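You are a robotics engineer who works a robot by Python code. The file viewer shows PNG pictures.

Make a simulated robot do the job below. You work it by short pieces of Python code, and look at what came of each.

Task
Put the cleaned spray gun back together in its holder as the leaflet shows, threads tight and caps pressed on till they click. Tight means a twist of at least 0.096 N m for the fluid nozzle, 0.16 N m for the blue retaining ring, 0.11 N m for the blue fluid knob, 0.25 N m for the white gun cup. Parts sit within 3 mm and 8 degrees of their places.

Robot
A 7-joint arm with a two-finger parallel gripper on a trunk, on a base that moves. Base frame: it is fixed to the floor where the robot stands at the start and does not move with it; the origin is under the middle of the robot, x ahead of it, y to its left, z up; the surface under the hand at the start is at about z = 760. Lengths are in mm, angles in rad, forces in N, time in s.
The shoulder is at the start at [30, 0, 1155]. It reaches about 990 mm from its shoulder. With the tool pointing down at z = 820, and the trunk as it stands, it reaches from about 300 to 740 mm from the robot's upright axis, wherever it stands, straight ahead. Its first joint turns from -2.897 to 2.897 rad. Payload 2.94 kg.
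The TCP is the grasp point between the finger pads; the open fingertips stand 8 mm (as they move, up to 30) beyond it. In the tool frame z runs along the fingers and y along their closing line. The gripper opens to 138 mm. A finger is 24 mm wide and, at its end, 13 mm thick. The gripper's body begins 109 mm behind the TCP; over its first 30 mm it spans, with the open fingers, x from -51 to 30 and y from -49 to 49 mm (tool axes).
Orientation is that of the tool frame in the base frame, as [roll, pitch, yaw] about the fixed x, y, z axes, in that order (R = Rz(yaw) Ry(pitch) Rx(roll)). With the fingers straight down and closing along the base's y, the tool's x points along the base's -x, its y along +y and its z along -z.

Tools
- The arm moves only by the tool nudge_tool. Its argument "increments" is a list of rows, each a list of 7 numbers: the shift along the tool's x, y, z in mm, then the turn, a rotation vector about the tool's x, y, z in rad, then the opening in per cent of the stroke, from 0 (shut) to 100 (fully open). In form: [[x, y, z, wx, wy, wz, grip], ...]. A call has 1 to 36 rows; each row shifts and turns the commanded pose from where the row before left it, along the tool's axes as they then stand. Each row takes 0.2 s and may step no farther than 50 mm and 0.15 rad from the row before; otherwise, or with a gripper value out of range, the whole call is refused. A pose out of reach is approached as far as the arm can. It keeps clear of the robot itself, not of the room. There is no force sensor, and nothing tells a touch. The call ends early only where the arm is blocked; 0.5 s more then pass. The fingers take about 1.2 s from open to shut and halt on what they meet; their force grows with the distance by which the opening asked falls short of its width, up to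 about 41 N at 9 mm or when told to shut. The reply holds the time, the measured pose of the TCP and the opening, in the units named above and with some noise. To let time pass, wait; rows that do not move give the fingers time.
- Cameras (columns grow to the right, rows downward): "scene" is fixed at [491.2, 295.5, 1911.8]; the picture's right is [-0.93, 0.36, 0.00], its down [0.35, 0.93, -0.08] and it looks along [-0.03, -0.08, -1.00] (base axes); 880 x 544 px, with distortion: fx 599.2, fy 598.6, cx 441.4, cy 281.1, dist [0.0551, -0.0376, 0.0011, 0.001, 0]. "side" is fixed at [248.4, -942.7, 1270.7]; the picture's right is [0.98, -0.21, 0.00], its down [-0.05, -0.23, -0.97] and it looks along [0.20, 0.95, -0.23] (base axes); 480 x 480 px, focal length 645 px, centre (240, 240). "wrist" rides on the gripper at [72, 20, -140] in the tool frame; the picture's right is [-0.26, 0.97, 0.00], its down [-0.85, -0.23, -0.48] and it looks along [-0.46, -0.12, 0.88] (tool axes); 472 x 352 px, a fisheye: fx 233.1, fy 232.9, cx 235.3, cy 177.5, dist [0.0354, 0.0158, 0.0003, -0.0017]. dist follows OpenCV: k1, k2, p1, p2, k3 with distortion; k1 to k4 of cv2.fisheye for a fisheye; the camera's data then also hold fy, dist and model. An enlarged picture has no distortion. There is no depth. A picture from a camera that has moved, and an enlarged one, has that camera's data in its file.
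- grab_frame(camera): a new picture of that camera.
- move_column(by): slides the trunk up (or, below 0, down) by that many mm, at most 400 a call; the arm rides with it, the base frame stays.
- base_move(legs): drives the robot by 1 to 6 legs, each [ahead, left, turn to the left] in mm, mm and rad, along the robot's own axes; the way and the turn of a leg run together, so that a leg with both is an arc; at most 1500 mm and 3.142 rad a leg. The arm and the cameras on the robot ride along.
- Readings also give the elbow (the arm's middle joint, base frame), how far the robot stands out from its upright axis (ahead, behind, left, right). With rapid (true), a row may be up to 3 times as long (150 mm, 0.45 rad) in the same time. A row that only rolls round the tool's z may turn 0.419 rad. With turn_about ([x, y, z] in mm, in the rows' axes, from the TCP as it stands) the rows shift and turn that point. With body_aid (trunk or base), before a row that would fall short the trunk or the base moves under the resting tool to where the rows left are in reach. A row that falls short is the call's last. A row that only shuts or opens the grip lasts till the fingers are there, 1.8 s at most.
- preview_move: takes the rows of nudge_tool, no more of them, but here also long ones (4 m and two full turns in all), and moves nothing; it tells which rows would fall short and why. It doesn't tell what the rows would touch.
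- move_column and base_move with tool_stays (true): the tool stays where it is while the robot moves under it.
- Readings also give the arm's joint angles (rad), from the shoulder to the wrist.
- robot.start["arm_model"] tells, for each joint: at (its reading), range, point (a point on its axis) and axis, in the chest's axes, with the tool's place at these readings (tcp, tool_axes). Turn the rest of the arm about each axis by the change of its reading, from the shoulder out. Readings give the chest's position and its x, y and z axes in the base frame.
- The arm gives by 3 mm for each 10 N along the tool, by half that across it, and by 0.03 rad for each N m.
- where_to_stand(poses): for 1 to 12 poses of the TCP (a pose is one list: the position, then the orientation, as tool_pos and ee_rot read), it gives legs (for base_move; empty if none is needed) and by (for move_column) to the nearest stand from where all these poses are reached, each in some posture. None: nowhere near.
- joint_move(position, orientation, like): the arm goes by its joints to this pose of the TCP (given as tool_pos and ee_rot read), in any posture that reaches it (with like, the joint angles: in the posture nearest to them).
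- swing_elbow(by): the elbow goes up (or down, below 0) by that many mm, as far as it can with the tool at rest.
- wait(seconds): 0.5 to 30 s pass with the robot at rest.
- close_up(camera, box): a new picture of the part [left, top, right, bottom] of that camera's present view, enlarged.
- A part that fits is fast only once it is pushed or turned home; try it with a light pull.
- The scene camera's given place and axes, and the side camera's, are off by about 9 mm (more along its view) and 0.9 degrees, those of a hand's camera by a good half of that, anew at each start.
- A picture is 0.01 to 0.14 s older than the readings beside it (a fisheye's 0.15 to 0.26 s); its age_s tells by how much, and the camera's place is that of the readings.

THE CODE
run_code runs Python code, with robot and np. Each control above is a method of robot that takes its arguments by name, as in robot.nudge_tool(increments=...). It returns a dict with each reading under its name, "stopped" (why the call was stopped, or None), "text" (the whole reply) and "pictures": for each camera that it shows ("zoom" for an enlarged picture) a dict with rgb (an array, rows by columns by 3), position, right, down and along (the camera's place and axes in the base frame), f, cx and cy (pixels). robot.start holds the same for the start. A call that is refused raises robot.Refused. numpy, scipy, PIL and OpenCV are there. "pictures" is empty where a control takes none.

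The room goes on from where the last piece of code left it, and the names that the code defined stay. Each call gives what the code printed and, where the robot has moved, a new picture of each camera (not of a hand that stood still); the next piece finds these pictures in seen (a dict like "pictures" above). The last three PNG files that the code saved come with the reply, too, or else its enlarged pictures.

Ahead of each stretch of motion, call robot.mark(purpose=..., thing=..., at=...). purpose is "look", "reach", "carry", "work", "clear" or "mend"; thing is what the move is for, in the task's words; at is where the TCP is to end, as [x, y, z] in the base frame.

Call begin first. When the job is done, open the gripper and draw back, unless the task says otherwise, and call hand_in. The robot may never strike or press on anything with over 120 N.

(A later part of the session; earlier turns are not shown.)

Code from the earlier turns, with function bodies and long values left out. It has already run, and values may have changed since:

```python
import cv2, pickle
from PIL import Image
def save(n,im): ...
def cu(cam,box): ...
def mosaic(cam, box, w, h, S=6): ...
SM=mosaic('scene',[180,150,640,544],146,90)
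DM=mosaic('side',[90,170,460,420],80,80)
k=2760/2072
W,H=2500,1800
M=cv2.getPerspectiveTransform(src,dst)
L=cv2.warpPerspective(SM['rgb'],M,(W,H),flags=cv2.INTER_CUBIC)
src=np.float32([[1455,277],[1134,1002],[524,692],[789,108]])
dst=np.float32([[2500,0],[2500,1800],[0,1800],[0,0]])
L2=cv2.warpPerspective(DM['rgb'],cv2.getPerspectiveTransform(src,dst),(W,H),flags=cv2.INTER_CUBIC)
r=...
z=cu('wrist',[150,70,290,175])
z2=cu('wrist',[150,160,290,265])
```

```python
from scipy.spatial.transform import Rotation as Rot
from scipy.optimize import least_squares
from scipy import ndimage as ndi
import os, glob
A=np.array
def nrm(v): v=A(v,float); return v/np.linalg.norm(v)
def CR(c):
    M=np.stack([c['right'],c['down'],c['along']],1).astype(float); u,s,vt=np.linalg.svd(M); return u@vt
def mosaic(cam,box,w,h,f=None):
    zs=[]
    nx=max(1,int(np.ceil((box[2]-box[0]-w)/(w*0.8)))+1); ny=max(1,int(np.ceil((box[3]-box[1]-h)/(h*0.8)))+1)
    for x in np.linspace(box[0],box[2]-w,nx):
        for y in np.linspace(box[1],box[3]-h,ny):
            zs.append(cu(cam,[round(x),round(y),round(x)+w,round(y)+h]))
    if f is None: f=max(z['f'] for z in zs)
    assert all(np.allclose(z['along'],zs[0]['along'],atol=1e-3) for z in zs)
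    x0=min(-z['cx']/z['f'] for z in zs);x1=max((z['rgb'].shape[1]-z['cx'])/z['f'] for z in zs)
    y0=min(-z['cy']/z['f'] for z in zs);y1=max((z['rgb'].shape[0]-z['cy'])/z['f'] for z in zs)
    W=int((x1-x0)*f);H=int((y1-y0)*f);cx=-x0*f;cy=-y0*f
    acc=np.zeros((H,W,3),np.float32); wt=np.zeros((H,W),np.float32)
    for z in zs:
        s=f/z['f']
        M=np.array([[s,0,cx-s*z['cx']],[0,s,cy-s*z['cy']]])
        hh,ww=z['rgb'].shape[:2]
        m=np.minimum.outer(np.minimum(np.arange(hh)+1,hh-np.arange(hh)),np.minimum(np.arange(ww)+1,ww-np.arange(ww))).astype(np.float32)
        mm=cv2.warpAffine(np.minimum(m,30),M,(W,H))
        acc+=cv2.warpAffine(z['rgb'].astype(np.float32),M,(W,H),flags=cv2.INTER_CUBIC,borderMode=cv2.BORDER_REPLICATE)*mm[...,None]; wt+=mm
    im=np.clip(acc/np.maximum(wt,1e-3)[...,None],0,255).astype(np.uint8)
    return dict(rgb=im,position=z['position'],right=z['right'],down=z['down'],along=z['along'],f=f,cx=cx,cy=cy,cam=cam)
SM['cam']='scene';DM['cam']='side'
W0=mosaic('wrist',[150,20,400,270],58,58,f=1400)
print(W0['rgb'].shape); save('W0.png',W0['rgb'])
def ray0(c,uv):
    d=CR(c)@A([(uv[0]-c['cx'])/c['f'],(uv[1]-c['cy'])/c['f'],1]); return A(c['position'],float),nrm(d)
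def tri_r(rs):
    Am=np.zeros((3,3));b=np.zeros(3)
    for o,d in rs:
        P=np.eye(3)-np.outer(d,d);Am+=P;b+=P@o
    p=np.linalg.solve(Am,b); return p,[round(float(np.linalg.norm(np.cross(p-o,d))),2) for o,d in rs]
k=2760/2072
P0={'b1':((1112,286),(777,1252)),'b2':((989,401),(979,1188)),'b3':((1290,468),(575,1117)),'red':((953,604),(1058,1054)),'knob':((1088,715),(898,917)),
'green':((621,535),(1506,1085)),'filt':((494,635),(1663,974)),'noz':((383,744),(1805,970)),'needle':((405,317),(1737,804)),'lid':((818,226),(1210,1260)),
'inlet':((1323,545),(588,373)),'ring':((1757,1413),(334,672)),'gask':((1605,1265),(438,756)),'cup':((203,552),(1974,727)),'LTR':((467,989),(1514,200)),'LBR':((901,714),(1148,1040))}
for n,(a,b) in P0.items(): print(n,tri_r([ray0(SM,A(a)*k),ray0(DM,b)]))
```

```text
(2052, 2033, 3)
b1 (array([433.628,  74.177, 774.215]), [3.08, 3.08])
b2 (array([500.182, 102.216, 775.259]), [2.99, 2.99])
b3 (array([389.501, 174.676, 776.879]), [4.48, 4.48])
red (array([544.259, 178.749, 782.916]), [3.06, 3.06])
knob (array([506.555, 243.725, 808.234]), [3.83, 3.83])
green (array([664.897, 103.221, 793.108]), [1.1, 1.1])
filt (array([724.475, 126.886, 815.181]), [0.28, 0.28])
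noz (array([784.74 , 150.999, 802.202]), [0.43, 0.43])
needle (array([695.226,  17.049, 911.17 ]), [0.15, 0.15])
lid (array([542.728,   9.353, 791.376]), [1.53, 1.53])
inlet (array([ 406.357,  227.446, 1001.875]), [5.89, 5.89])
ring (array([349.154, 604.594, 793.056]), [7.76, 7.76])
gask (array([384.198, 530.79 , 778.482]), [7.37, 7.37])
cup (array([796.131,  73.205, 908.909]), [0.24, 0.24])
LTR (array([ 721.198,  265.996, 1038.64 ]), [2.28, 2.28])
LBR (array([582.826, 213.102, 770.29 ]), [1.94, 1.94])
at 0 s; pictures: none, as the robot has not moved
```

View /workdir/runs/start0/W0.png

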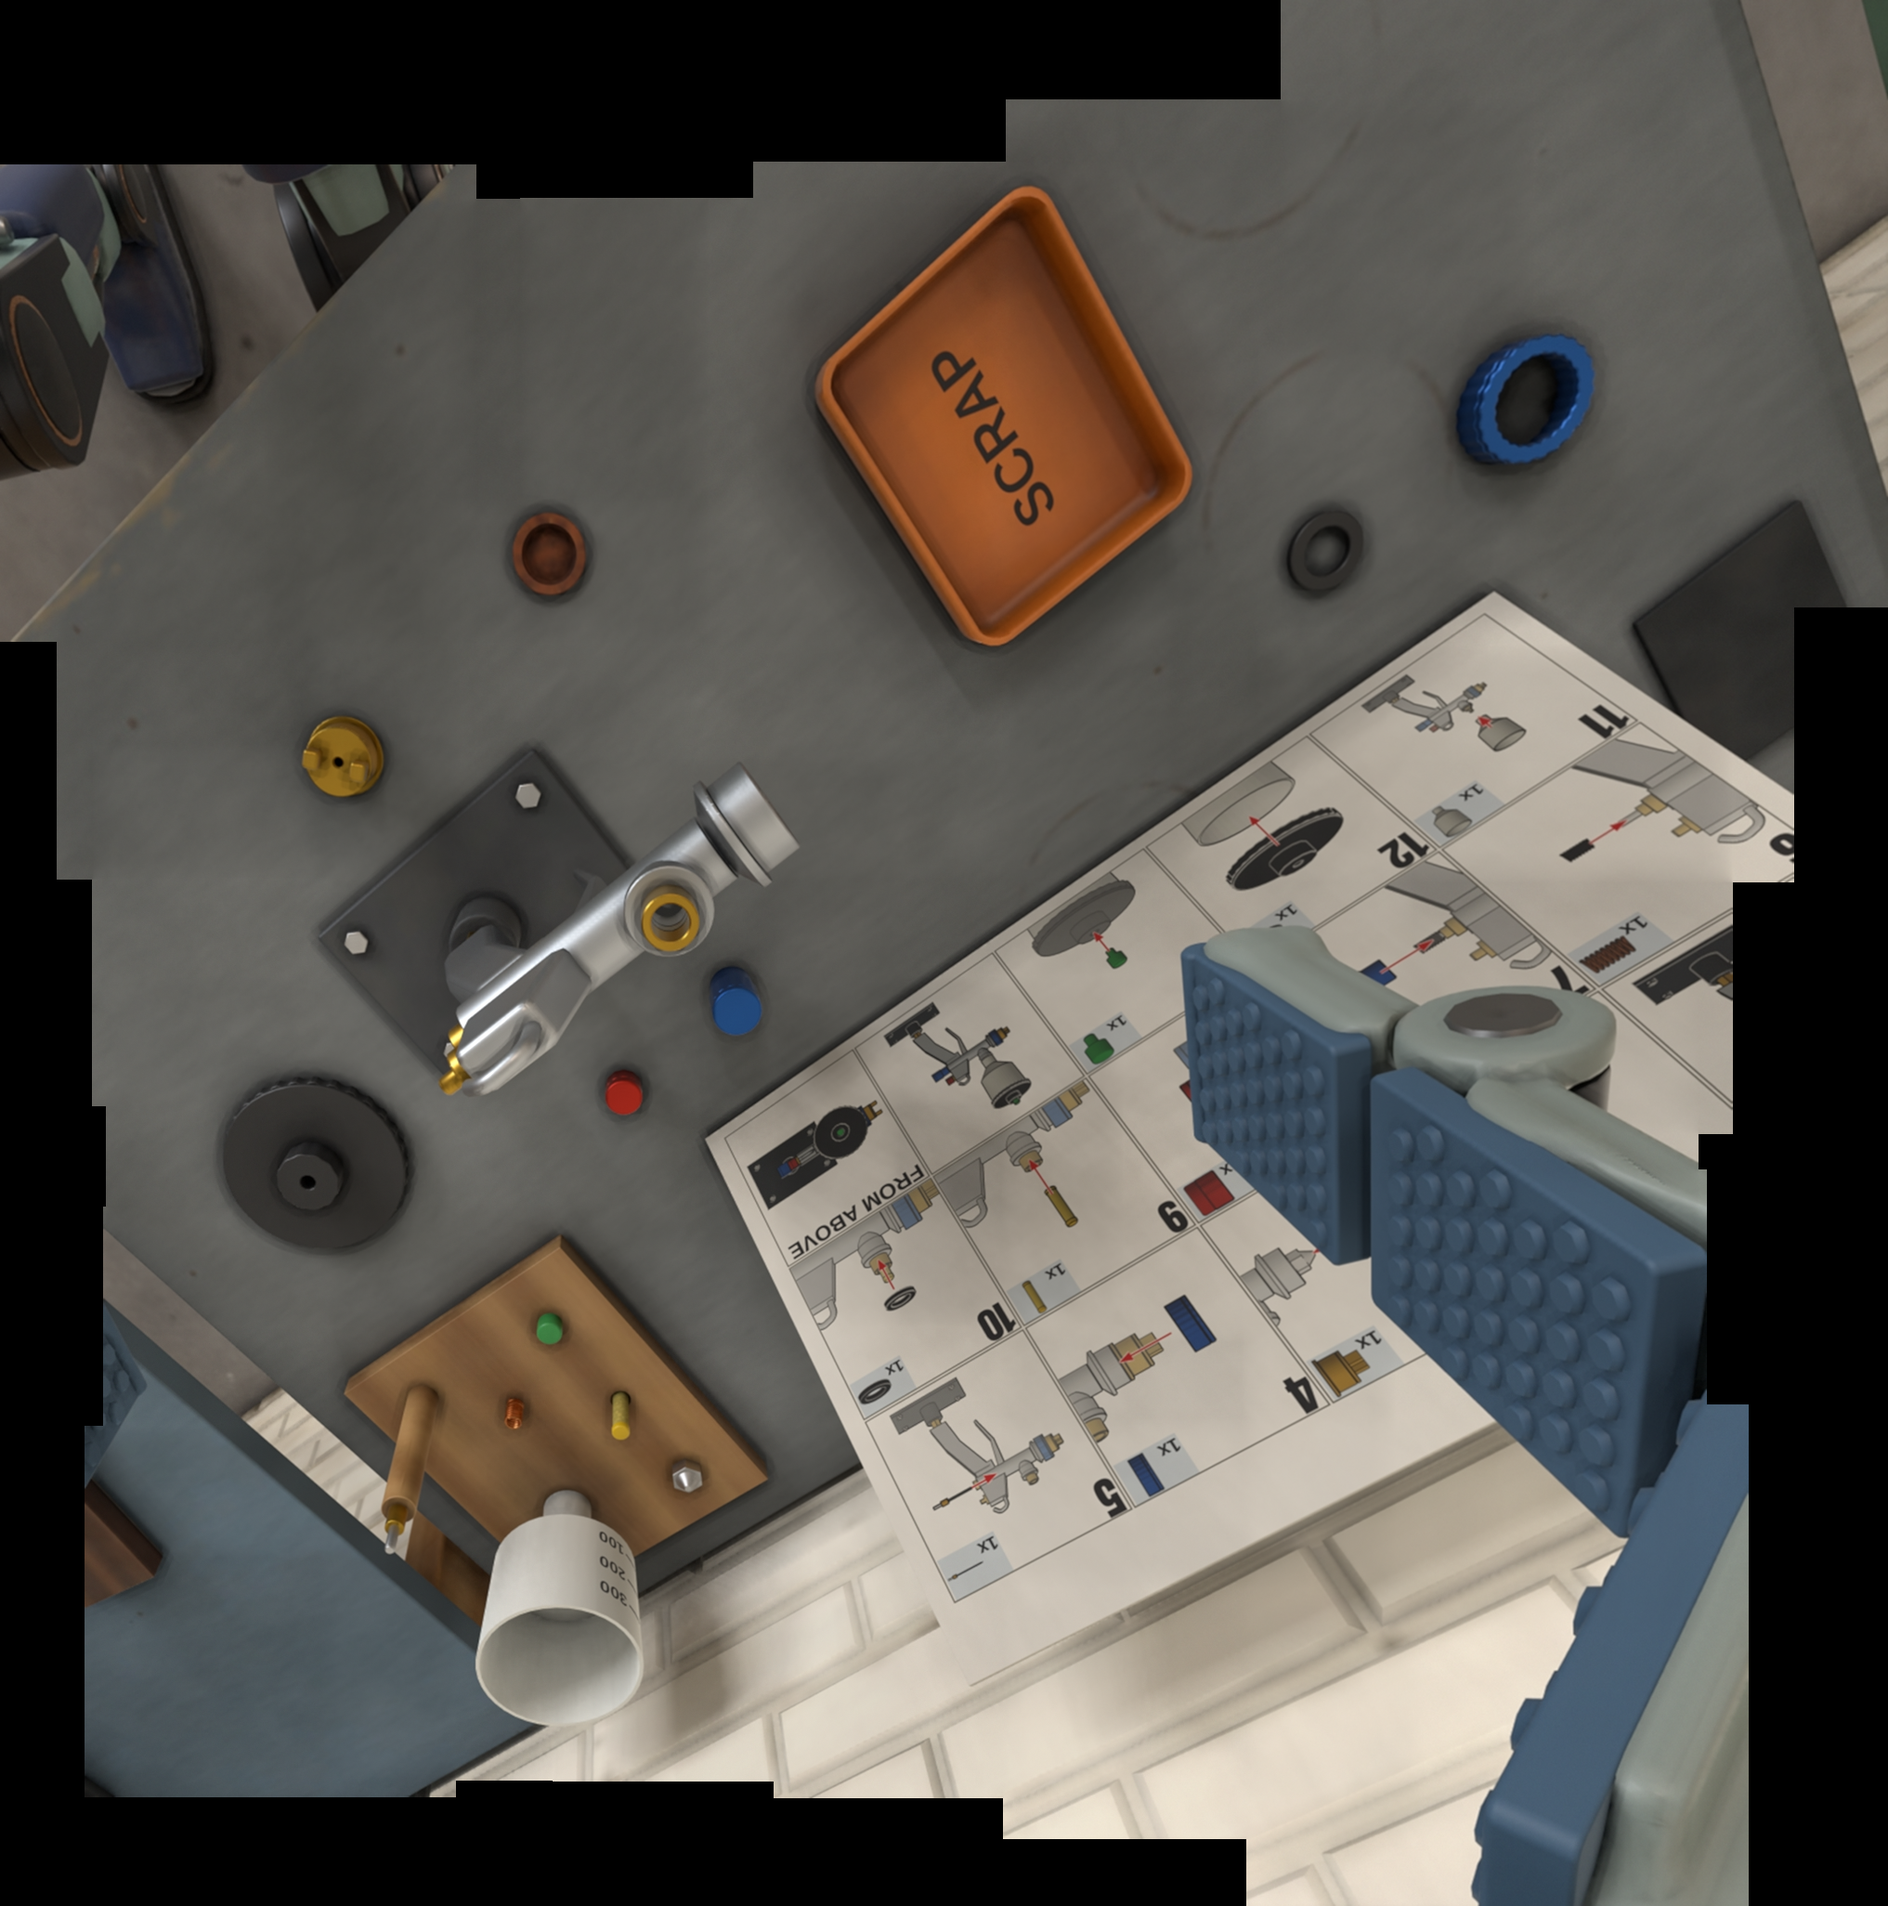

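```python
def toolT(r): return A(r['tool_pos'],float),Rot.from_euler('xyz',r['ee_rot']).as_matrix()
S0=robot.start
W0['tool']=toolT(S0)
VIEWS={'SM':SM,'DM':DM,'W0':W0}
CAL={'scene':np.zeros(6),'side':np.zeros(6),'wrist':np.zeros(6)}
VD={}  # per view pose corrections (world), for wrist views
def campose(c,cal=None,vd=None):
    cal=CAL if cal is None else cal
    if '_R' not in c: c['_R']=CR(c)
    R=c['_R'];p=A(c['position'],float);d=cal[c['cam']]
    p=p+R@d[:3];R=R@Rot.from_rotvec(d[3:]).as_matrix()
    if vd is None: vd=c.get('vd')
    if vd is not None and c['cam']=='wrist':
        Q=Rot.from_rotvec(vd[3:]).as_matrix();t=c['tool'][0]
        p=t+vd[:3]+Q@(p-t);R=Q@R
    return p,R
def proj(c,P,pose=None):
    p,R=campose(c) if pose is None else pose
    q=(A(P,float)-p)@R
    return np.stack([c['cx']+c['f']*q[...,0]/q[...,2],c['cy']+c['f']*q[...,1]/q[...,2]],-1)
def ray(c,uv):
    p,R=campose(c); return p,nrm(R@A([(uv[0]-c['cx'])/c['f'],(uv[1]-c['cy'])/c['f'],1]))
def onplane(c,uv,p0,n=(0,0,1)):
    if np.isscalar(p0): p0=A([0,0,p0])
    o,d=ray(c,uv); n=A(n,float); return o+d*((p0-o)@n)/(d@n)
def tri(*obs): return tri_r([ray(c,uv) for c,uv in obs])
kw=2033/1914
PW={'b1':(361,955),'b3':(535,805),'red':(632,1112),'knob':(748,1026),'green':(557,1350),'filt':(629,1450),'noz':(699,1502),'needle':(395,1571),'lid':(312,1198),'inlet':(680,935),'ring':(1553,403),'gask':(1346,558),'cup':(567,1689)}
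# leaflet homographies (leaflet px -> view px)
HL={}
HL['SM']=cv2.getPerspectiveTransform(np.float32([[2500,0],[2500,1800],[0,1800],[500,0]]),np.float32(A([[543,971],[907,734],[1569,1445],[1203,1697]])*k))
HL['DM']=cv2.getPerspectiveTransform(np.float32([[2500,0],[2500,1800],[0,1800],[0,0]]),np.float32([[1455,277],[1134,1002],[524,692],[789,108]]))
HL['W0']=cv2.getPerspectiveTransform(np.float32([[2500,0],[2500,1800],[0,1800],[2000,0]]),np.float32(A([[968,1624],[735,1153],[1505,622],[1150,1528]])*kw))
def gray(im): return cv2.cvtColor(im,cv2.COLOR_RGB2GRAY).astype(np.float32)
def dog(g,a=1.5,b=10): return cv2.GaussianBlur(g,(0,0),a)-cv2.GaussianBlur(g,(0,0),b)
def subpix(m):
    _,v,_,(x,y)=cv2.minMaxLoc(m)
    if x in(0,m.shape[1]-1) or y in(0,m.shape[0]-1): return None,0
    dx=0.5*(m[y,x-1]-m[y,x+1])/(m[y,x-1]-2*m[y,x]+m[y,x+1]);dy=0.5*(m[y-1,x]-m[y+1,x])/(m[y-1,x]-2*m[y,x]+m[y+1,x])
    return A([x+dx,y+dy]),v
Sx=np.diag([2,2,1.])
def rectL(c,H): return dog(gray(cv2.warpPerspective(c['rgb'],H@Sx,(1250,900),flags=cv2.INTER_LINEAR|cv2.WARP_INVERSE_MAP)),2,8)
LREF=rectL(SM,HL['SM'])
mask=np.zeros(LREF.shape,np.uint8);mask[45:-45,45:-45]=1;mask[:260,:220]=0
LP=cv2.goodFeaturesToTrack(cv2.GaussianBlur(LREF,(0,0),2),90,0.02,55,mask=mask,blockSize=15)[:,0].astype(int)
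def hp(H,p): return cv2.perspectiveTransform(A(p,float).reshape(-1,1,2),H).reshape(-1,2)
def matchL(c,H,h=24,s=20,it=2):
    for _ in range(it):
        I=rectL(c,H);out={}
        for i,(x,y) in enumerate(LP):
            m=cv2.matchTemplate(I[y-h-s:y+h+s+1,x-h-s:x+h+s+1],LREF[y-h:y+h+1,x-h:x+h+1],cv2.TM_CCOEFF_NORMED)
            q,v=subpix(m)
            if v>0.85: out[i]=hp(H@Sx,A([x,y])+q-s)[0]
        if len(out)<8: return {},H
        ids=list(out);H,inl=cv2.findHomography(LP[ids]*2.,A([out[i] for i in ids]),cv2.RANSAC,2.0)
    e=np.linalg.norm(hp(H,LP[ids]*2.)-A([out[i] for i in ids]),axis=1)
    print('leaflet',len(ids),inl.sum(),np.median(e))
    return {f'L{i}':out[i] for i,ok in zip(ids,inl[:,0]) if ok},H
OBS={'SM':{f'L{i}':hp(HL['SM']@Sx,p)[0] for i,p in enumerate(LP)}}
for v in('DM','W0'): OBS[v],HL[v]=matchL(VIEWS[v],HL[v])
for n,(a,b) in P0.items():
    if n[0]!='L': OBS['SM'][n]=A(a)*k;OBS['DM'][n]=A(b,float)
for n,a in PW.items(): OBS['W0'][n]=A(a)*kw
def sheet(items,name='sheet.png',h=40,z=3,cols=8):
    T=[]
    for c,uv,lab in items:
        M=A([[z,0,z*(h-uv[0])],[0,z,z*(h-uv[1])]],float)
        t=cv2.warpAffine(c['rgb'],M,(2*h*z,2*h*z),flags=cv2.INTER_CUBIC);m=h*z
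        t=(255*(t/255.)**0.7).astype(np.uint8)
        cv2.drawMarker(t,(m,m),(255,0,255),cv2.MARKER_CROSS,14,1)
        cv2.putText(t,lab,(2,14),0,0.5,(255,255,0),1);T.append(t)
    while len(T)%cols: T.append(T[0]*0)
    save(name,np.vstack([np.hstack(T[i:i+cols]) for i in range(0,len(T),cols)]))
sheet([(VIEWS[v],OBS[v][n],v+n) for n in ['b1','b2','b3','red','knob','green','filt','noz','needle','lid','inlet'] for v in VIEWS if n in OBS[v]],h=40,z=3,cols=8)
for p in [(1830,400),(2072,640)]: print(onplane(SM,A(p)*k,765))
```

```text
leaflet 72 72 0.18002561825237856
leaflet 69 69 0.18922957337501778
[165.878 227.726 765.   ]
[108.241 360.041 765.   ]
at 0 s; pictures: sheet.png
```

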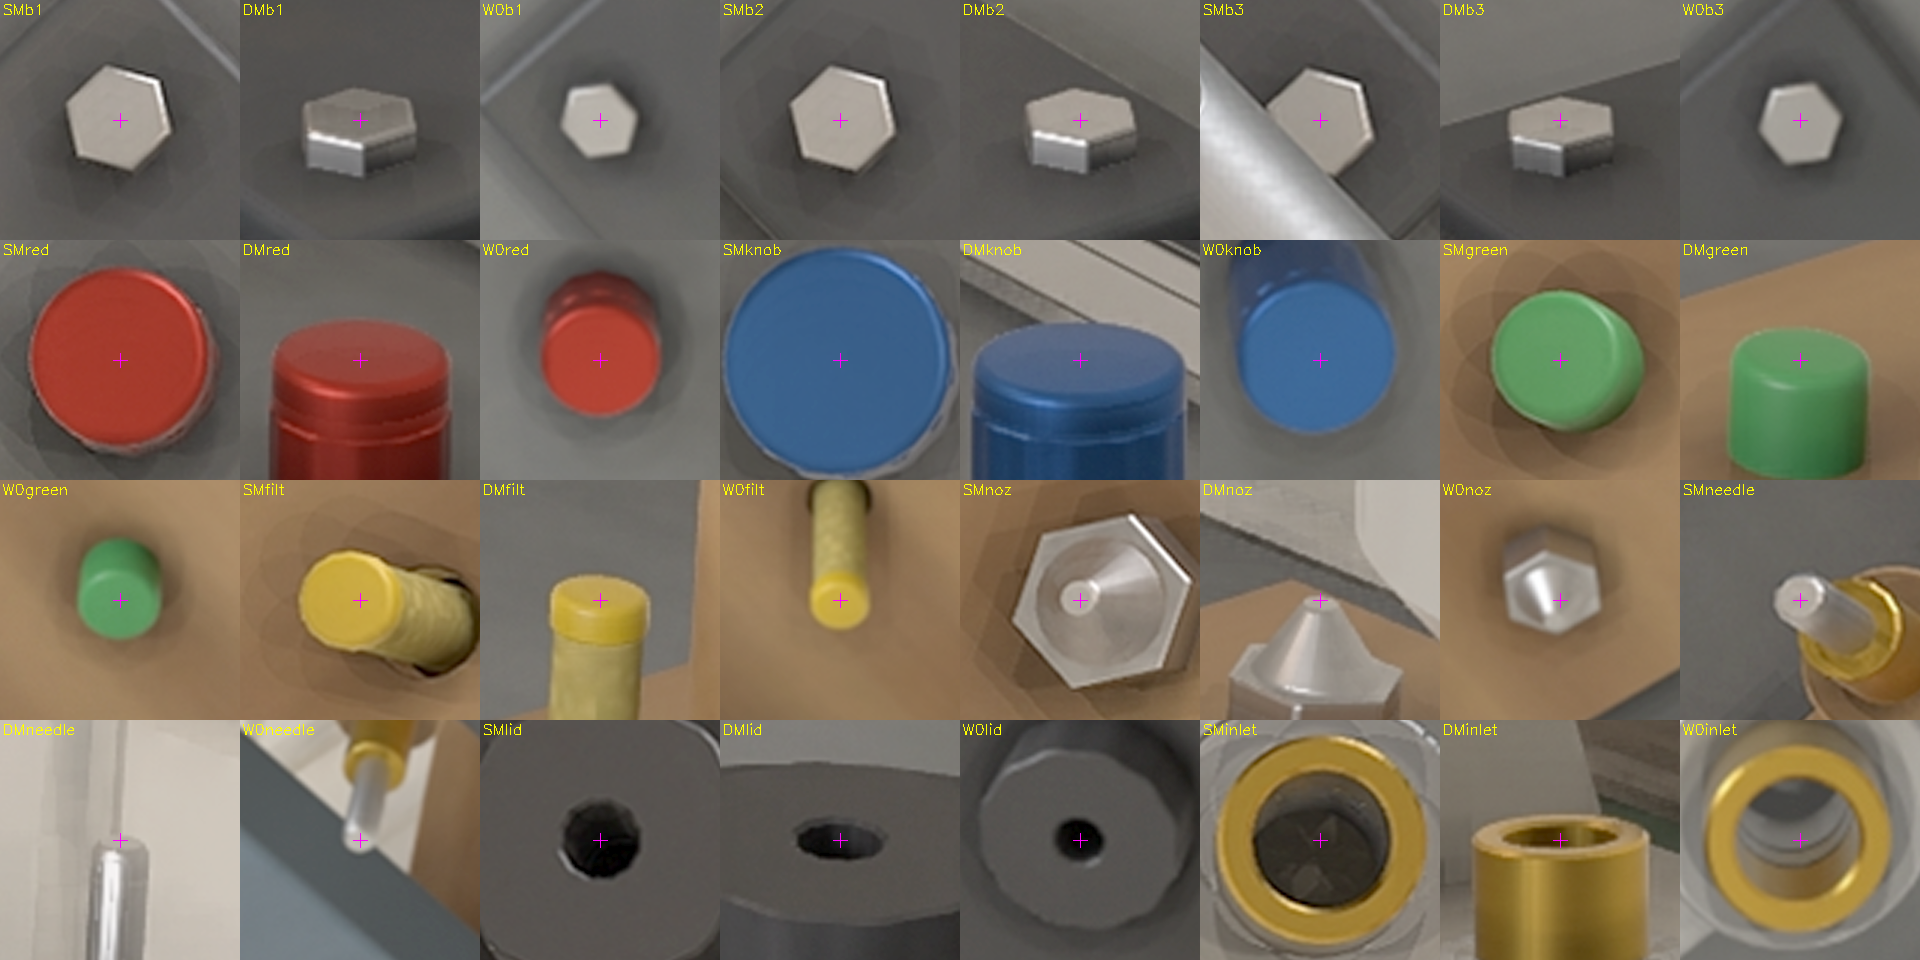

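```python
def adj(v,n,dx,dy,z=3): OBS[v][n]=OBS[v][n]+A([dx,dy])/z
for v,n,dx,dy in [('SM','b1',-2,-2),('DM','b1',-1,-7),('W0','b1',-1,0),('SM','b2',1,-1),('DM','b2',0,-7),('SM','b3',0,2),('DM','b3',1,0),('W0','b3',1,3),('SM','red',-2,-4),('DM','red',1,-8),('SM','knob',-4,-2),('DM','knob',-1,-2),('W0','knob',-6,-4),('SM','green',-4,-5),('DM','green',0,-4),('W0','green',-2,4),('SM','filt',-14,-1),('DM','filt',0,-6),('W0','filt',-1,2),('SM','noz',0,-2),('DM','noz',0,3),('W0','noz',-9,10),('SM','needle',-2,-3),('DM','needle',-1,7),('W0','needle',-2,-2),('SM','lid',1,-1),('W0','lid',-1,-1),('SM','inlet',1,-1),('DM','inlet',1,-4),('W0','inlet',-2,-1)]: adj(v,n,dx,dy)
from scipy.sparse import lil_matrix
PT={}
SIG={}
TOOLOBS=[] # (view, name, uv, toolpose) features fixed in tool frame
TP={}
EXTRA=[]
def ba(verbose=True,sp=0.4,sr=0.002):
    names=sorted({n for v in OBS for n in OBS[v] if sum(n in OBS[u] for u in OBS)>1})
    for n in names:
        if n not in PT: PT[n]=tri(*[(VIEWS[v],OBS[v][n]) for v in OBS if n in OBS[v]])[0]
    wv=[v for v in OBS if VIEWS[v]['cam']=='wrist'];cams=list(CAL)
    x0=np.concatenate([CAL[c] for c in cams]+[VIEWS[v].get('vd',np.zeros(6)) for v in wv]+[PT[n] for n in names])
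    o=18+6*len(wv);ix={n:i for i,n in enumerate(names)}
    D={v:([ix[n] for n in OBS[v] if n in ix],A([OBS[v][n] for n in OBS[v] if n in ix]),A([SIG.get((v,n),SIG.get(n,0.6 if n[0]=='L' else 1.0)) for n in OBS[v] if n in ix])) for v in OBS}
    def res(x,det=False):
        cal={c:x[6*i:6*i+6] for i,c in enumerate(cams)};P=x[o:].reshape(-1,3);r=[];dd={}
        for v in OBS:
            vd=x[18+6*wv.index(v):24+6*wv.index(v)] if v in wv else None
            e=proj(VIEWS[v],P[D[v][0]],campose(VIEWS[v],cal,vd))-D[v][1];dd[v]=e
            e=e/D[v][2][:,None]; e=e/np.sqrt(np.sqrt(1+(e**2).sum(1)/4))[:,None]
            r.append(e.ravel())
            if vd is not None: r.append(vd/A([sp]*3+[sr]*3))
        for c in cams: r.append(cal[c]/(A([5,5,8,.009,.009,.009])*(0.55 if c=='wrist' else 1)))
        for fn in EXTRA: r.append(np.atleast_1d(fn(lambda n:P[ix[n]],cal)))
        return dd if det else np.concatenate(r)
    s=least_squares(res,x0,x_scale='jac',method='lm');x=s.x
    for i,c in enumerate(cams): CAL[c]=x[6*i:6*i+6].copy()
    for i,v in enumerate(wv): VIEWS[v]['vd']=x[18+6*i:24+6*i].copy()
    for n in names: PT[n]=x[o+3*ix[n]:o+3*ix[n]+3].copy()
    C=np.linalg.pinv(s.jac.T@s.jac);sd=np.sqrt(np.diag(C))
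    if verbose:
        for i,c in enumerate(cams): print(c,CAL[c][:3],CAL[c][3:]*1000,'sd',sd[6*i:6*i+3],sd[6*i+3:6*i+6]*1000)
        dd=res(x,True)
        for v in OBS:
            e=np.linalg.norm(dd[v],axis=1);print(v,'n',len(e),'med',np.median(e).round(2),{names[i]:round(float(q),1) for i,q in zip(D[v][0],e) if q>2.5},(VIEWS[v]['vd']*[1,1,1,1e3,1e3,1e3]).round(2) if v in wv else '')
        print({n:PT[n].round(1).tolist() for n in names if n[0] not in 'LT'})
        print('sd inlet',sd[o+3*ix['inlet']:][:3])
for n in('ring','gask','cup'): SIG[n]=3
EXTRA.append(lambda P,cal:A([P('b1')[2]-P('b2')[2],P('b1')[2]-P('b3')[2]])/0.1)
ba()
```

```text
scene [ 7.117 -1.893 -3.334] [  7.29  -11.63   -4.989] sd [2.86  2.895 4.603] [2.949 2.767 3.172]
side [3.178 2.302 2.407] [-9.853  7.375 -0.548] sd [3.767 3.944 6.678] [2.838 3.169 2.844]
wrist [0.159 1.238 0.827] [ 3.342 -2.937  2.947] sd [2.394 2.335 3.236] [3.113 3.196 3.219]
SM n 104 med 0.08 {} 
DM n 86 med 0.1 {} 
W0 n 82 med 0.12 {'noz': 3.2} [ 0.03 -0.    0.01 -0.03  0.68 -0.66]
{'b1': [439.3, 59.2, 767.2], 'b2': [506.0, 87.9, 767.2], 'b3': [395.4, 161.0, 767.2], 'cup': [803.8, 60.9, 898.1], 'filt': [732.4, 113.9, 804.9], 'gask': [390.5, 521.1, 763.7], 'green': [671.6, 89.3, 783.6], 'inlet': [411.1, 216.0, 990.3], 'knob': [512.7, 231.0, 796.8], 'lid': [548.3, -5.7, 783.8], 'needle': [701.4, 3.0, 901.3], 'noz': [792.9, 138.7, 790.0], 'red': [550.5, 165.1, 773.2], 'ring': [355.0, 595.3, 777.3]}
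sd inlet [2.887 2.817 3.834]
at 0 s; pictures: none, as the robot has not moved
```

```python
def planeview(c,o,a,b,ar,br,s=8,grid=5,gam=0.7,lab='',marks=()):
    # image x along a, image y along b
    aa,bb=np.meshgrid(np.arange(ar[0],ar[1],1/s),np.arange(br[0],br[1],1/s))
    uv=proj(c,o+aa[...,None]*a+bb[...,None]*b).astype(np.float32)
    t=cv2.remap(c['rgb'],uv[...,0],uv[...,1],cv2.INTER_CUBIC)
    t=(255*(t/255.)**gam).astype(np.uint8);H,W=t.shape[:2]
    if grid:
        for x in np.arange(np.ceil(ar[0]/grid)*grid,ar[1],grid):
            X=int(round((x-ar[0])*s))
            for y in np.arange(np.ceil(br[0]/grid)*grid,br[1],grid):
                Y=int(round((y-br[0])*s));cv2.drawMarker(t,(X,Y),(255,0,255) if (x==0 or y==0) else (0,255,255),cv2.MARKER_CROSS,7 if (x==0 or y==0) else 3,1)
            if x%(2*grid)==0: cv2.putText(t,'%g'%x,(X-8,H-4),0,0.4,(255,255,0),1)
        for y in np.arange(np.ceil(br[0]/grid)*grid,br[1],grid):
            if y%(2*grid)==0: cv2.putText(t,'%g'%y,(1,int((y-br[0])*s)+4),0,0.4,(255,255,0),1)
    for P,col in marks:
        p,_=campose(c);n=np.cross(a,b);d=P-p;Q=p+d*(((o-p)@n)/(d@n))[:,None]
        xy=np.stack([((Q-o)@a-ar[0])*s,((Q-o)@b-br[0])*s],1)
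        for q in xy:
            if 0<=q[0]<W-1 and 0<=q[1]<H-1: t[int(round(q[1])),int(round(q[0]))]=col
    cv2.putText(t,lab,(30,14),0,0.5,(255,255,255),1)
    return t
def axview(c,o,ax,hr,R,s=8,**kw_):
    o=A(o,float);ax=nrm(ax);p,_=campose(c);b=nrm(np.cross(o-p,ax))
    return planeview(c,o,ax,b,hr,(-R,R),s,**kw_)
def tile(T,name,cols=None):
    cols=cols or len(T);rows=[]
    for i in range(0,len(T),cols):
        H=max(t.shape[0] for t in T[i:i+cols]);rows.append(np.hstack([np.pad(t,((0,H-t.shape[0]+3),(0,3),(0,0))) for t in T[i:i+cols]]))
    W=max(r.shape[1] for r in rows);save(name,np.vstack([np.pad(r,((0,0),(0,W-r.shape[1]),(0,0))) for r in rows]))
Z=A([0,0,1.]);X=A([1.,0,0]);Y=A([0,1.,0])
G=nrm((PT['b3']-PT['b1'])*[1,1,0]);U=np.cross(G,Z);print(G,U,np.degrees(np.arctan2(G[1],G[0])))
rb=onplane(DM,(753,585),PT['inlet'],U);st=onplane(DM,(764,481),PT['inlet'],U)
print(rb,st,(rb-PT['inlet'])@G,(st-PT['inlet'])@G)
O=PT['inlet'].copy();O[2]=rb[2]
tile([axview(c,O,G,(-115,55),26,s=9,lab=n) for n,c in(('SM',SM),('W0',W0))]+[planeview(DM,O,G,-Z,(-115,55),(-75,26),9)],'t.png',1)
```

```text
[-0.396  0.918  0.   ] [ 0.918  0.396 -0.   ] 113.34179677043606
[447.137 132.53  943.697] [449.575 126.879 976.654] -90.96181100751076 -97.11661172643993
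at 0 s; pictures: t.png
```

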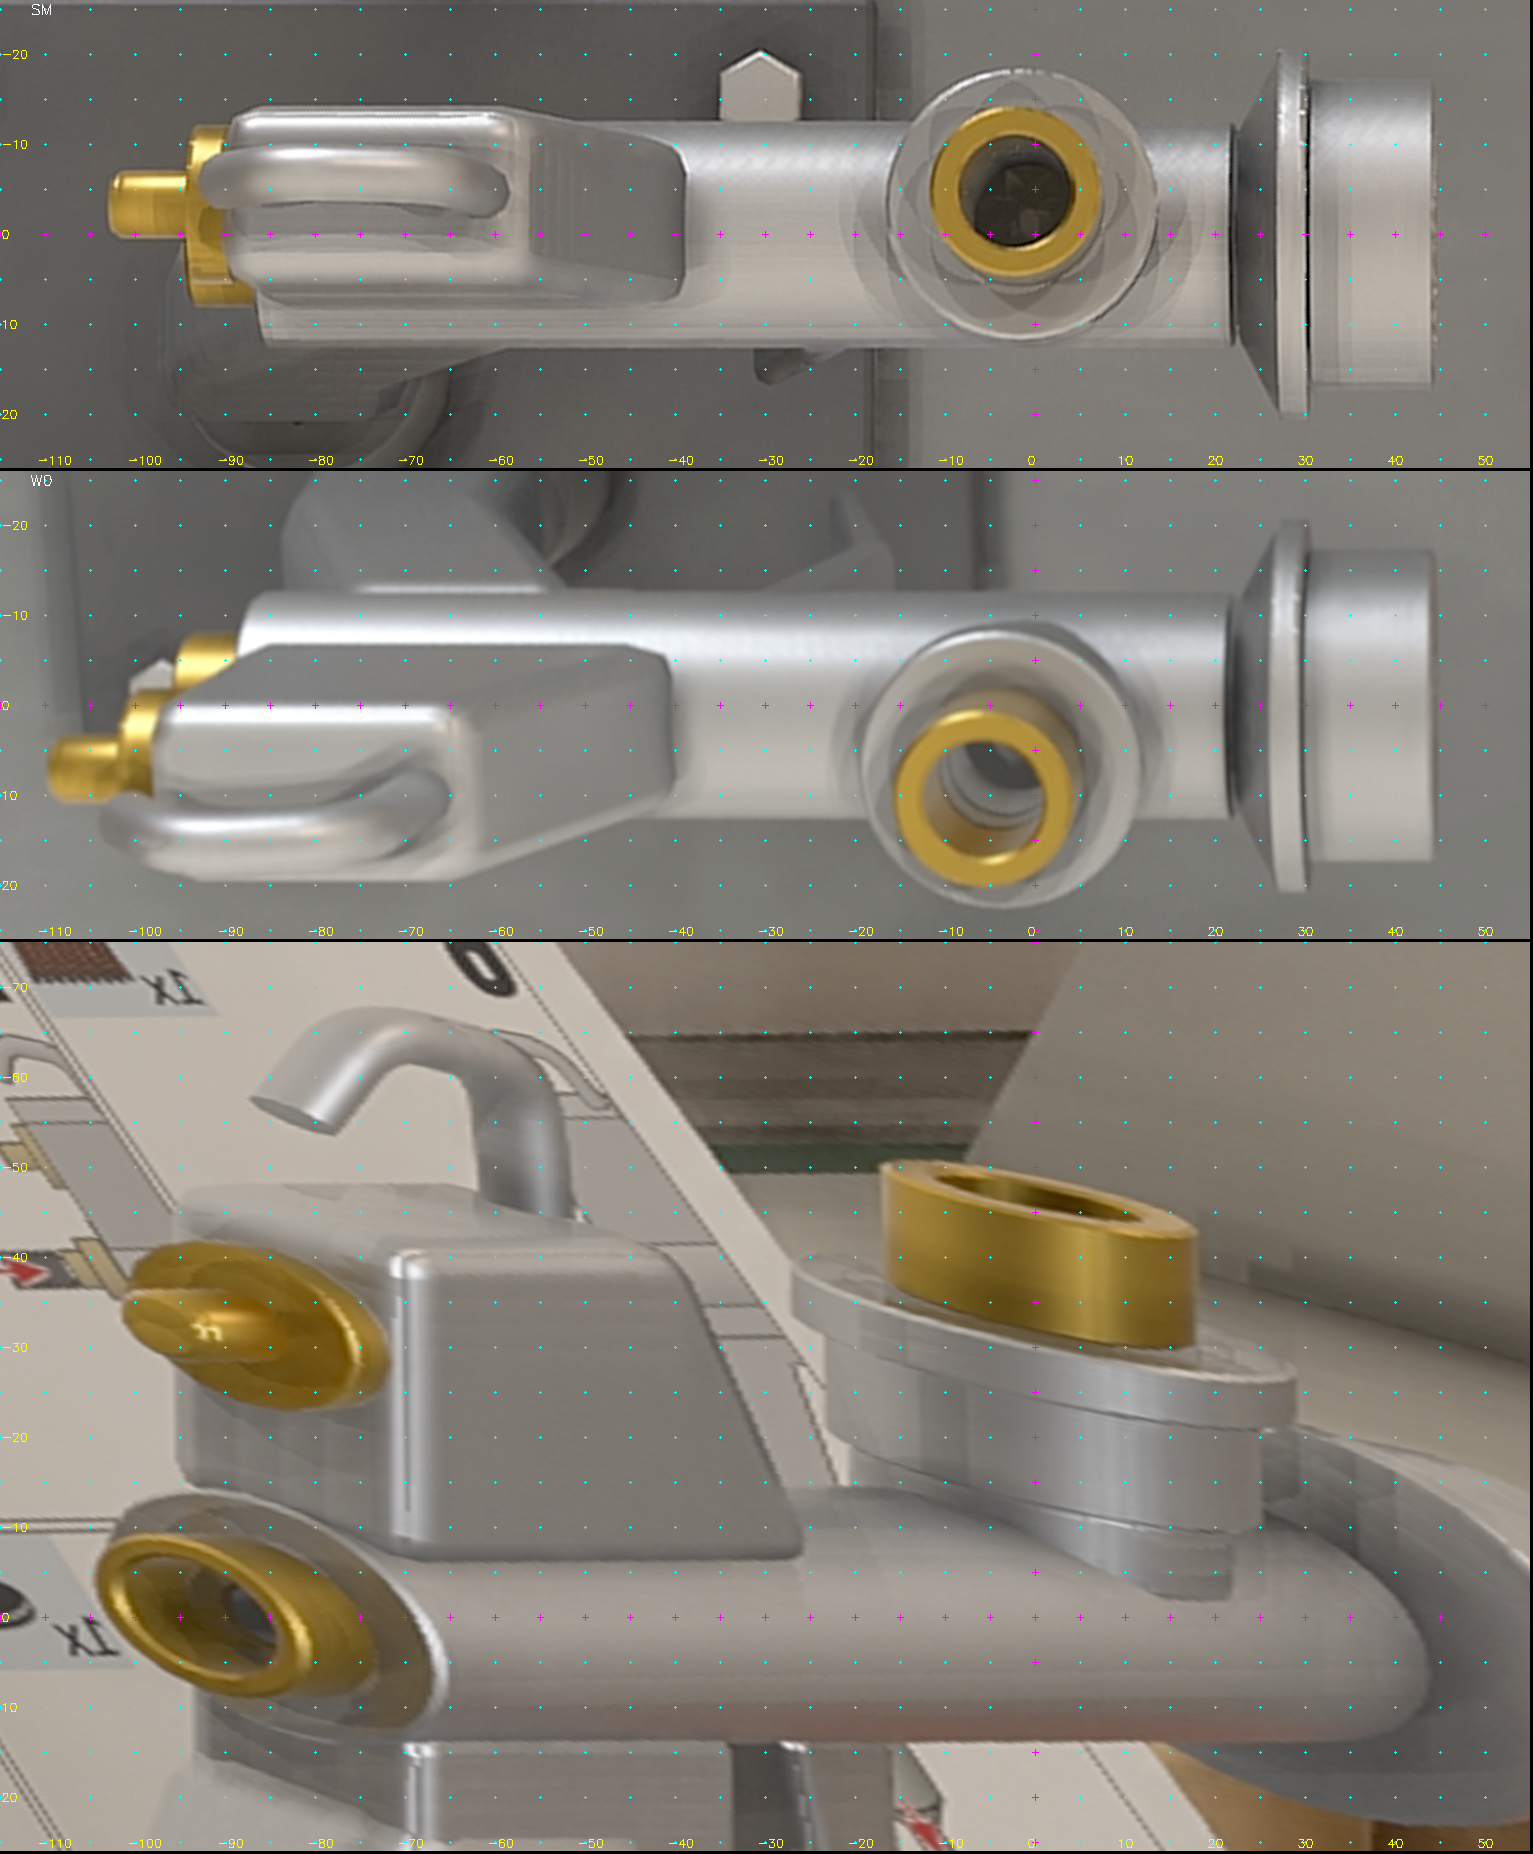

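```python
OBS['DM']['cap']=A([481.,1203]);OBS['W0']['cap']=A([343,772])*kw;SIG['cap']=3
OBS['SM']['spring']=A([484,493])*k;OBS['W0']['spring']=A([520,1441])*kw;SIG['spring']=2
ba(False);print(PT['cap'],PT['spring'])
def sideview(c,P,R,zr,s=8,**kw_):
    p,_=campose(c);b=nrm(np.cross(P-p,Z));return planeview(c,A(P,float),b,-Z,(-R,R),zr,s,**kw_)
tile([sideview(DM,PT[n],R,zr,lab=n) for n,R,zr in [('noz',15,(-8,30)),('cap',22,(-20,35)),('ring',26,(-8,30)),('needle',12,(-5,45)),('knob',16,(-8,48)),('red',14,(-8,25)),('filt',10,(-5,45)),('gask',18,(-8,12)),('green',12,(-5,20)),('lid',50,(-8,42)),('spring',12,(-5,30))]],'t.png',6)
def topview(c,P,R,s=8,**kw_): return planeview(c,A(P,float),X,-Y,(-R,R),(-R,R),s,**kw_)
tile([topview(c,PT[n],R,lab=n) for n,R,c in [('noz',16,SM),('cap',22,W0),('ring',26,SM),('gask',18,SM),('spring',14,SM),('spring',16,W0),('needle',16,SM),('lid',46,SM),('cup',46,SM)]],'t2.png',6)
tile([sideview(DM,PT['cup'],55,(-20,140),s=5,lab='cup'),sideview(DM,PT['needle'],20,(-20,140),s=5,lab='needle')],'t3.png')
```

```text
[357.485  83.99  778.305] [718.115  54.492 792.451]
at 0 s; pictures: t.png, t2.png, t3.png
```

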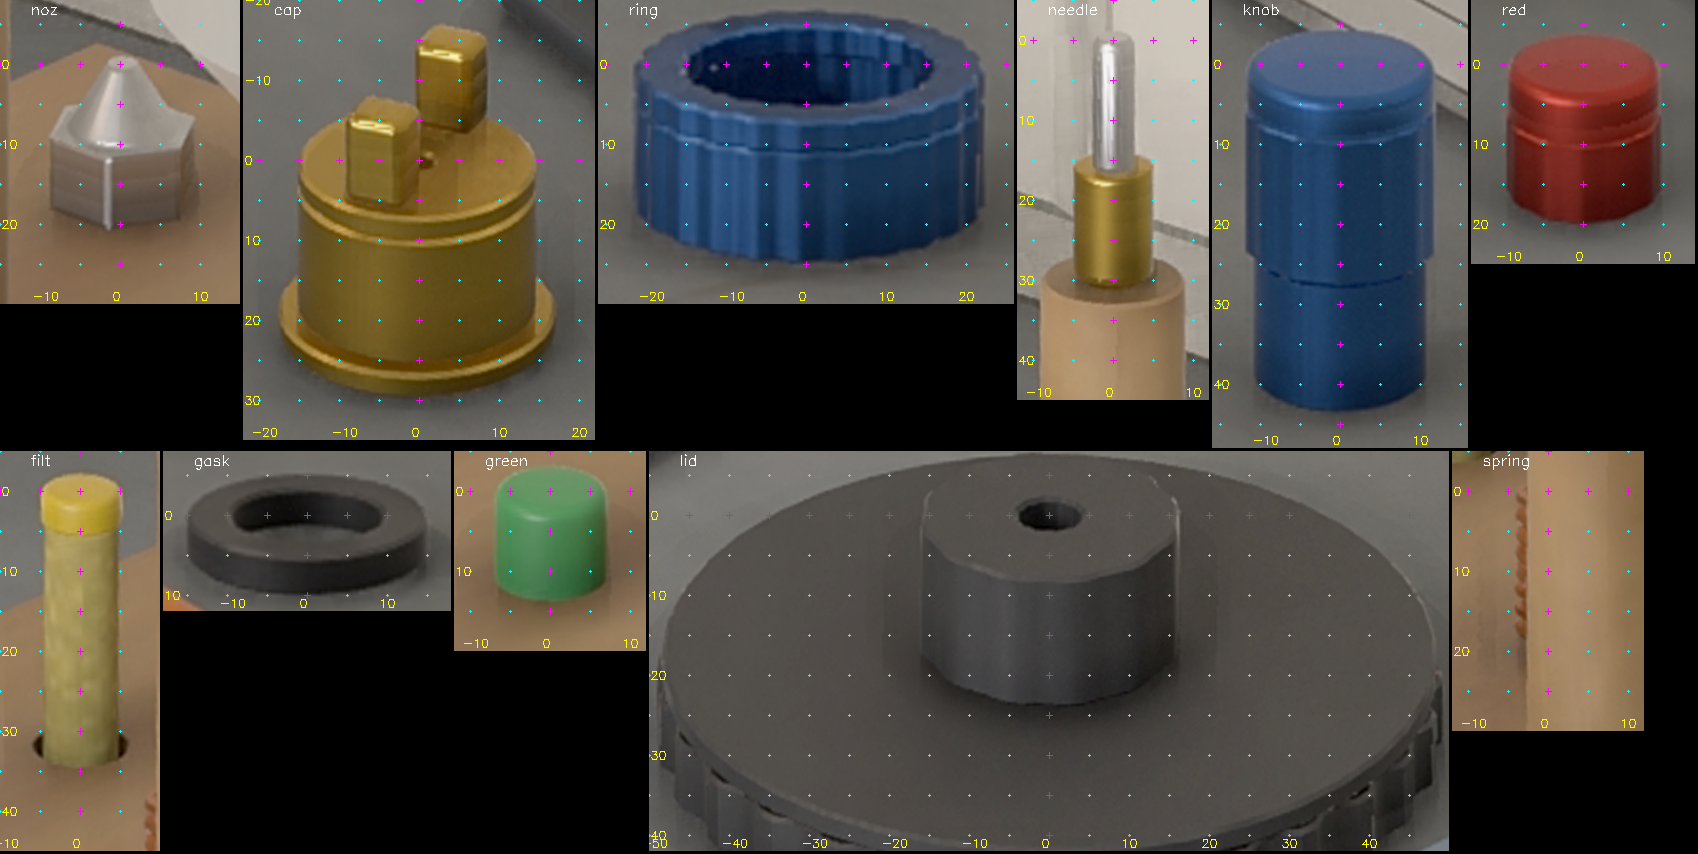

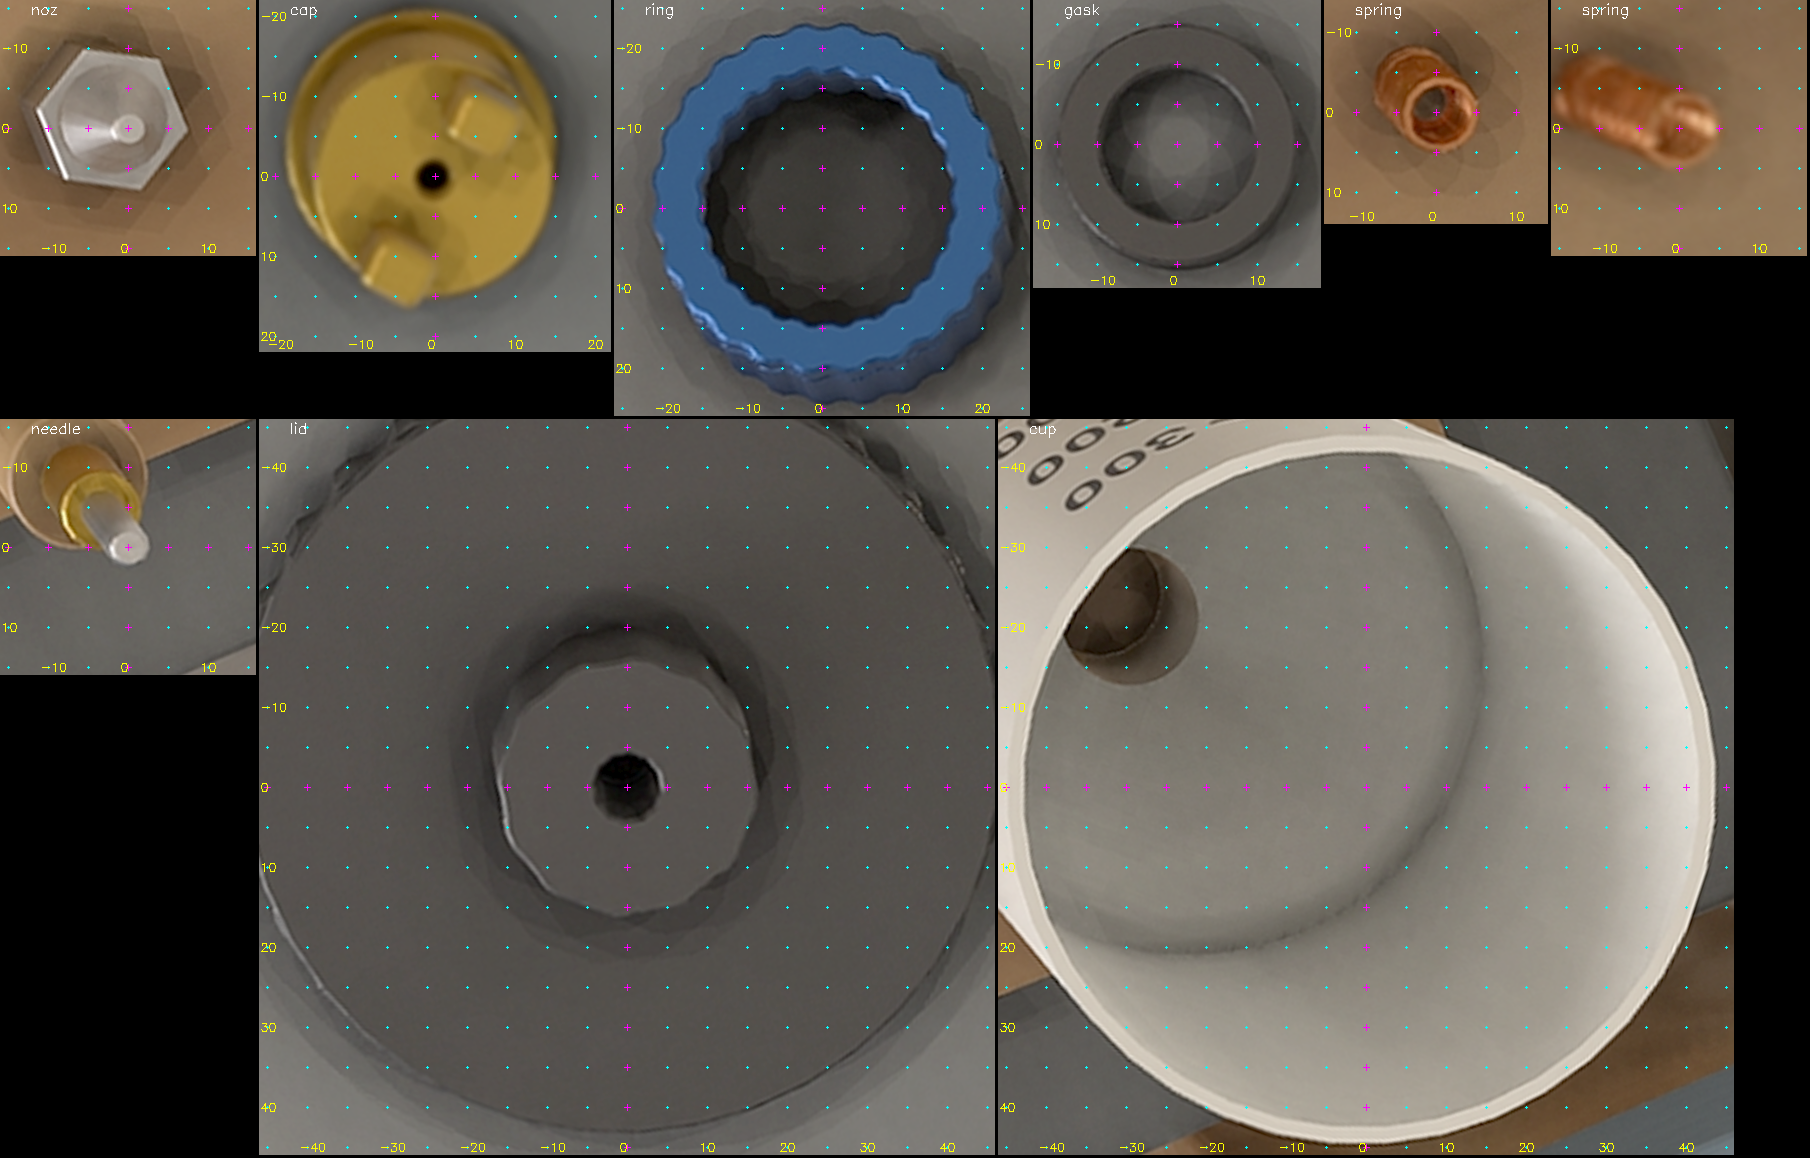

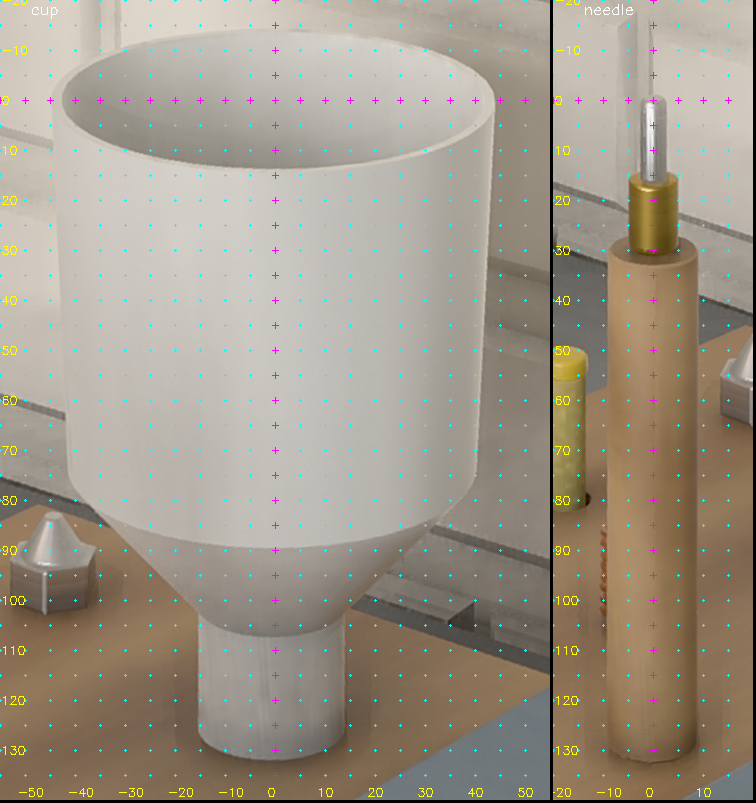

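```python
DG=mosaic('side',[110,0,230,100],80,80)
t0,R0=toolT(S0)
tile([planeview(DG,t0+R0@A([0,-69,0]),-R0[:,0],R0[:,2],(-45,45),(-130,25),6,lab='near'),planeview(DG,t0+R0@A([0,69,0]),-R0[:,0],R0[:,2],(-45,45),(-130,25),6,lab='far')],'t.png')
def Rzx(z,x):
    z=nrm(z);x=nrm(A(x,float)-z*(A(x,float)@z));return np.stack([x,np.cross(z,x),z],1)
def pose6(p,R): return [float(v) for v in p]+[float(v) for v in Rot.from_matrix(R).as_euler('xyz')]
def down(az): # camera side (tool +x) toward azimuth az (deg)
    return Rzx(-Z,[np.cos(np.radians(az)),np.sin(np.radians(az)),0])
poses=[pose6(PT['noz']+Z*12,down(180)),pose6(PT['cup']+Z*10,down(180)),pose6(PT['cup']+Z*90,down(180)),pose6(PT['ring']+Z*12,down(230)),pose6(PT['cap']+Z*12,down(180)),pose6(PT['needle']+Z*130,down(180)),
 pose6(O+G*75,Rzx(-G,Z)),pose6(O+G*150,Rzx(-G,Z)),pose6(O-G*115,Rzx(G,Z)),pose6(O-G*260,Rzx(G,Z)),pose6(O+Z*240,down(180))]
r=robot.where_to_stand(poses=poses);print(r)
```

```text
solution.py:74: UserWarning: Gimbal lock detected. Setting third angle to zero since it is not possible to uniquely determine all angles.
{'stopped': None, 'text': 'legs: None\nby: None', 'legs': None, 'by': None, 'pictures': {}}
at 0 s; pictures: scene, wrist, side, t.png
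```

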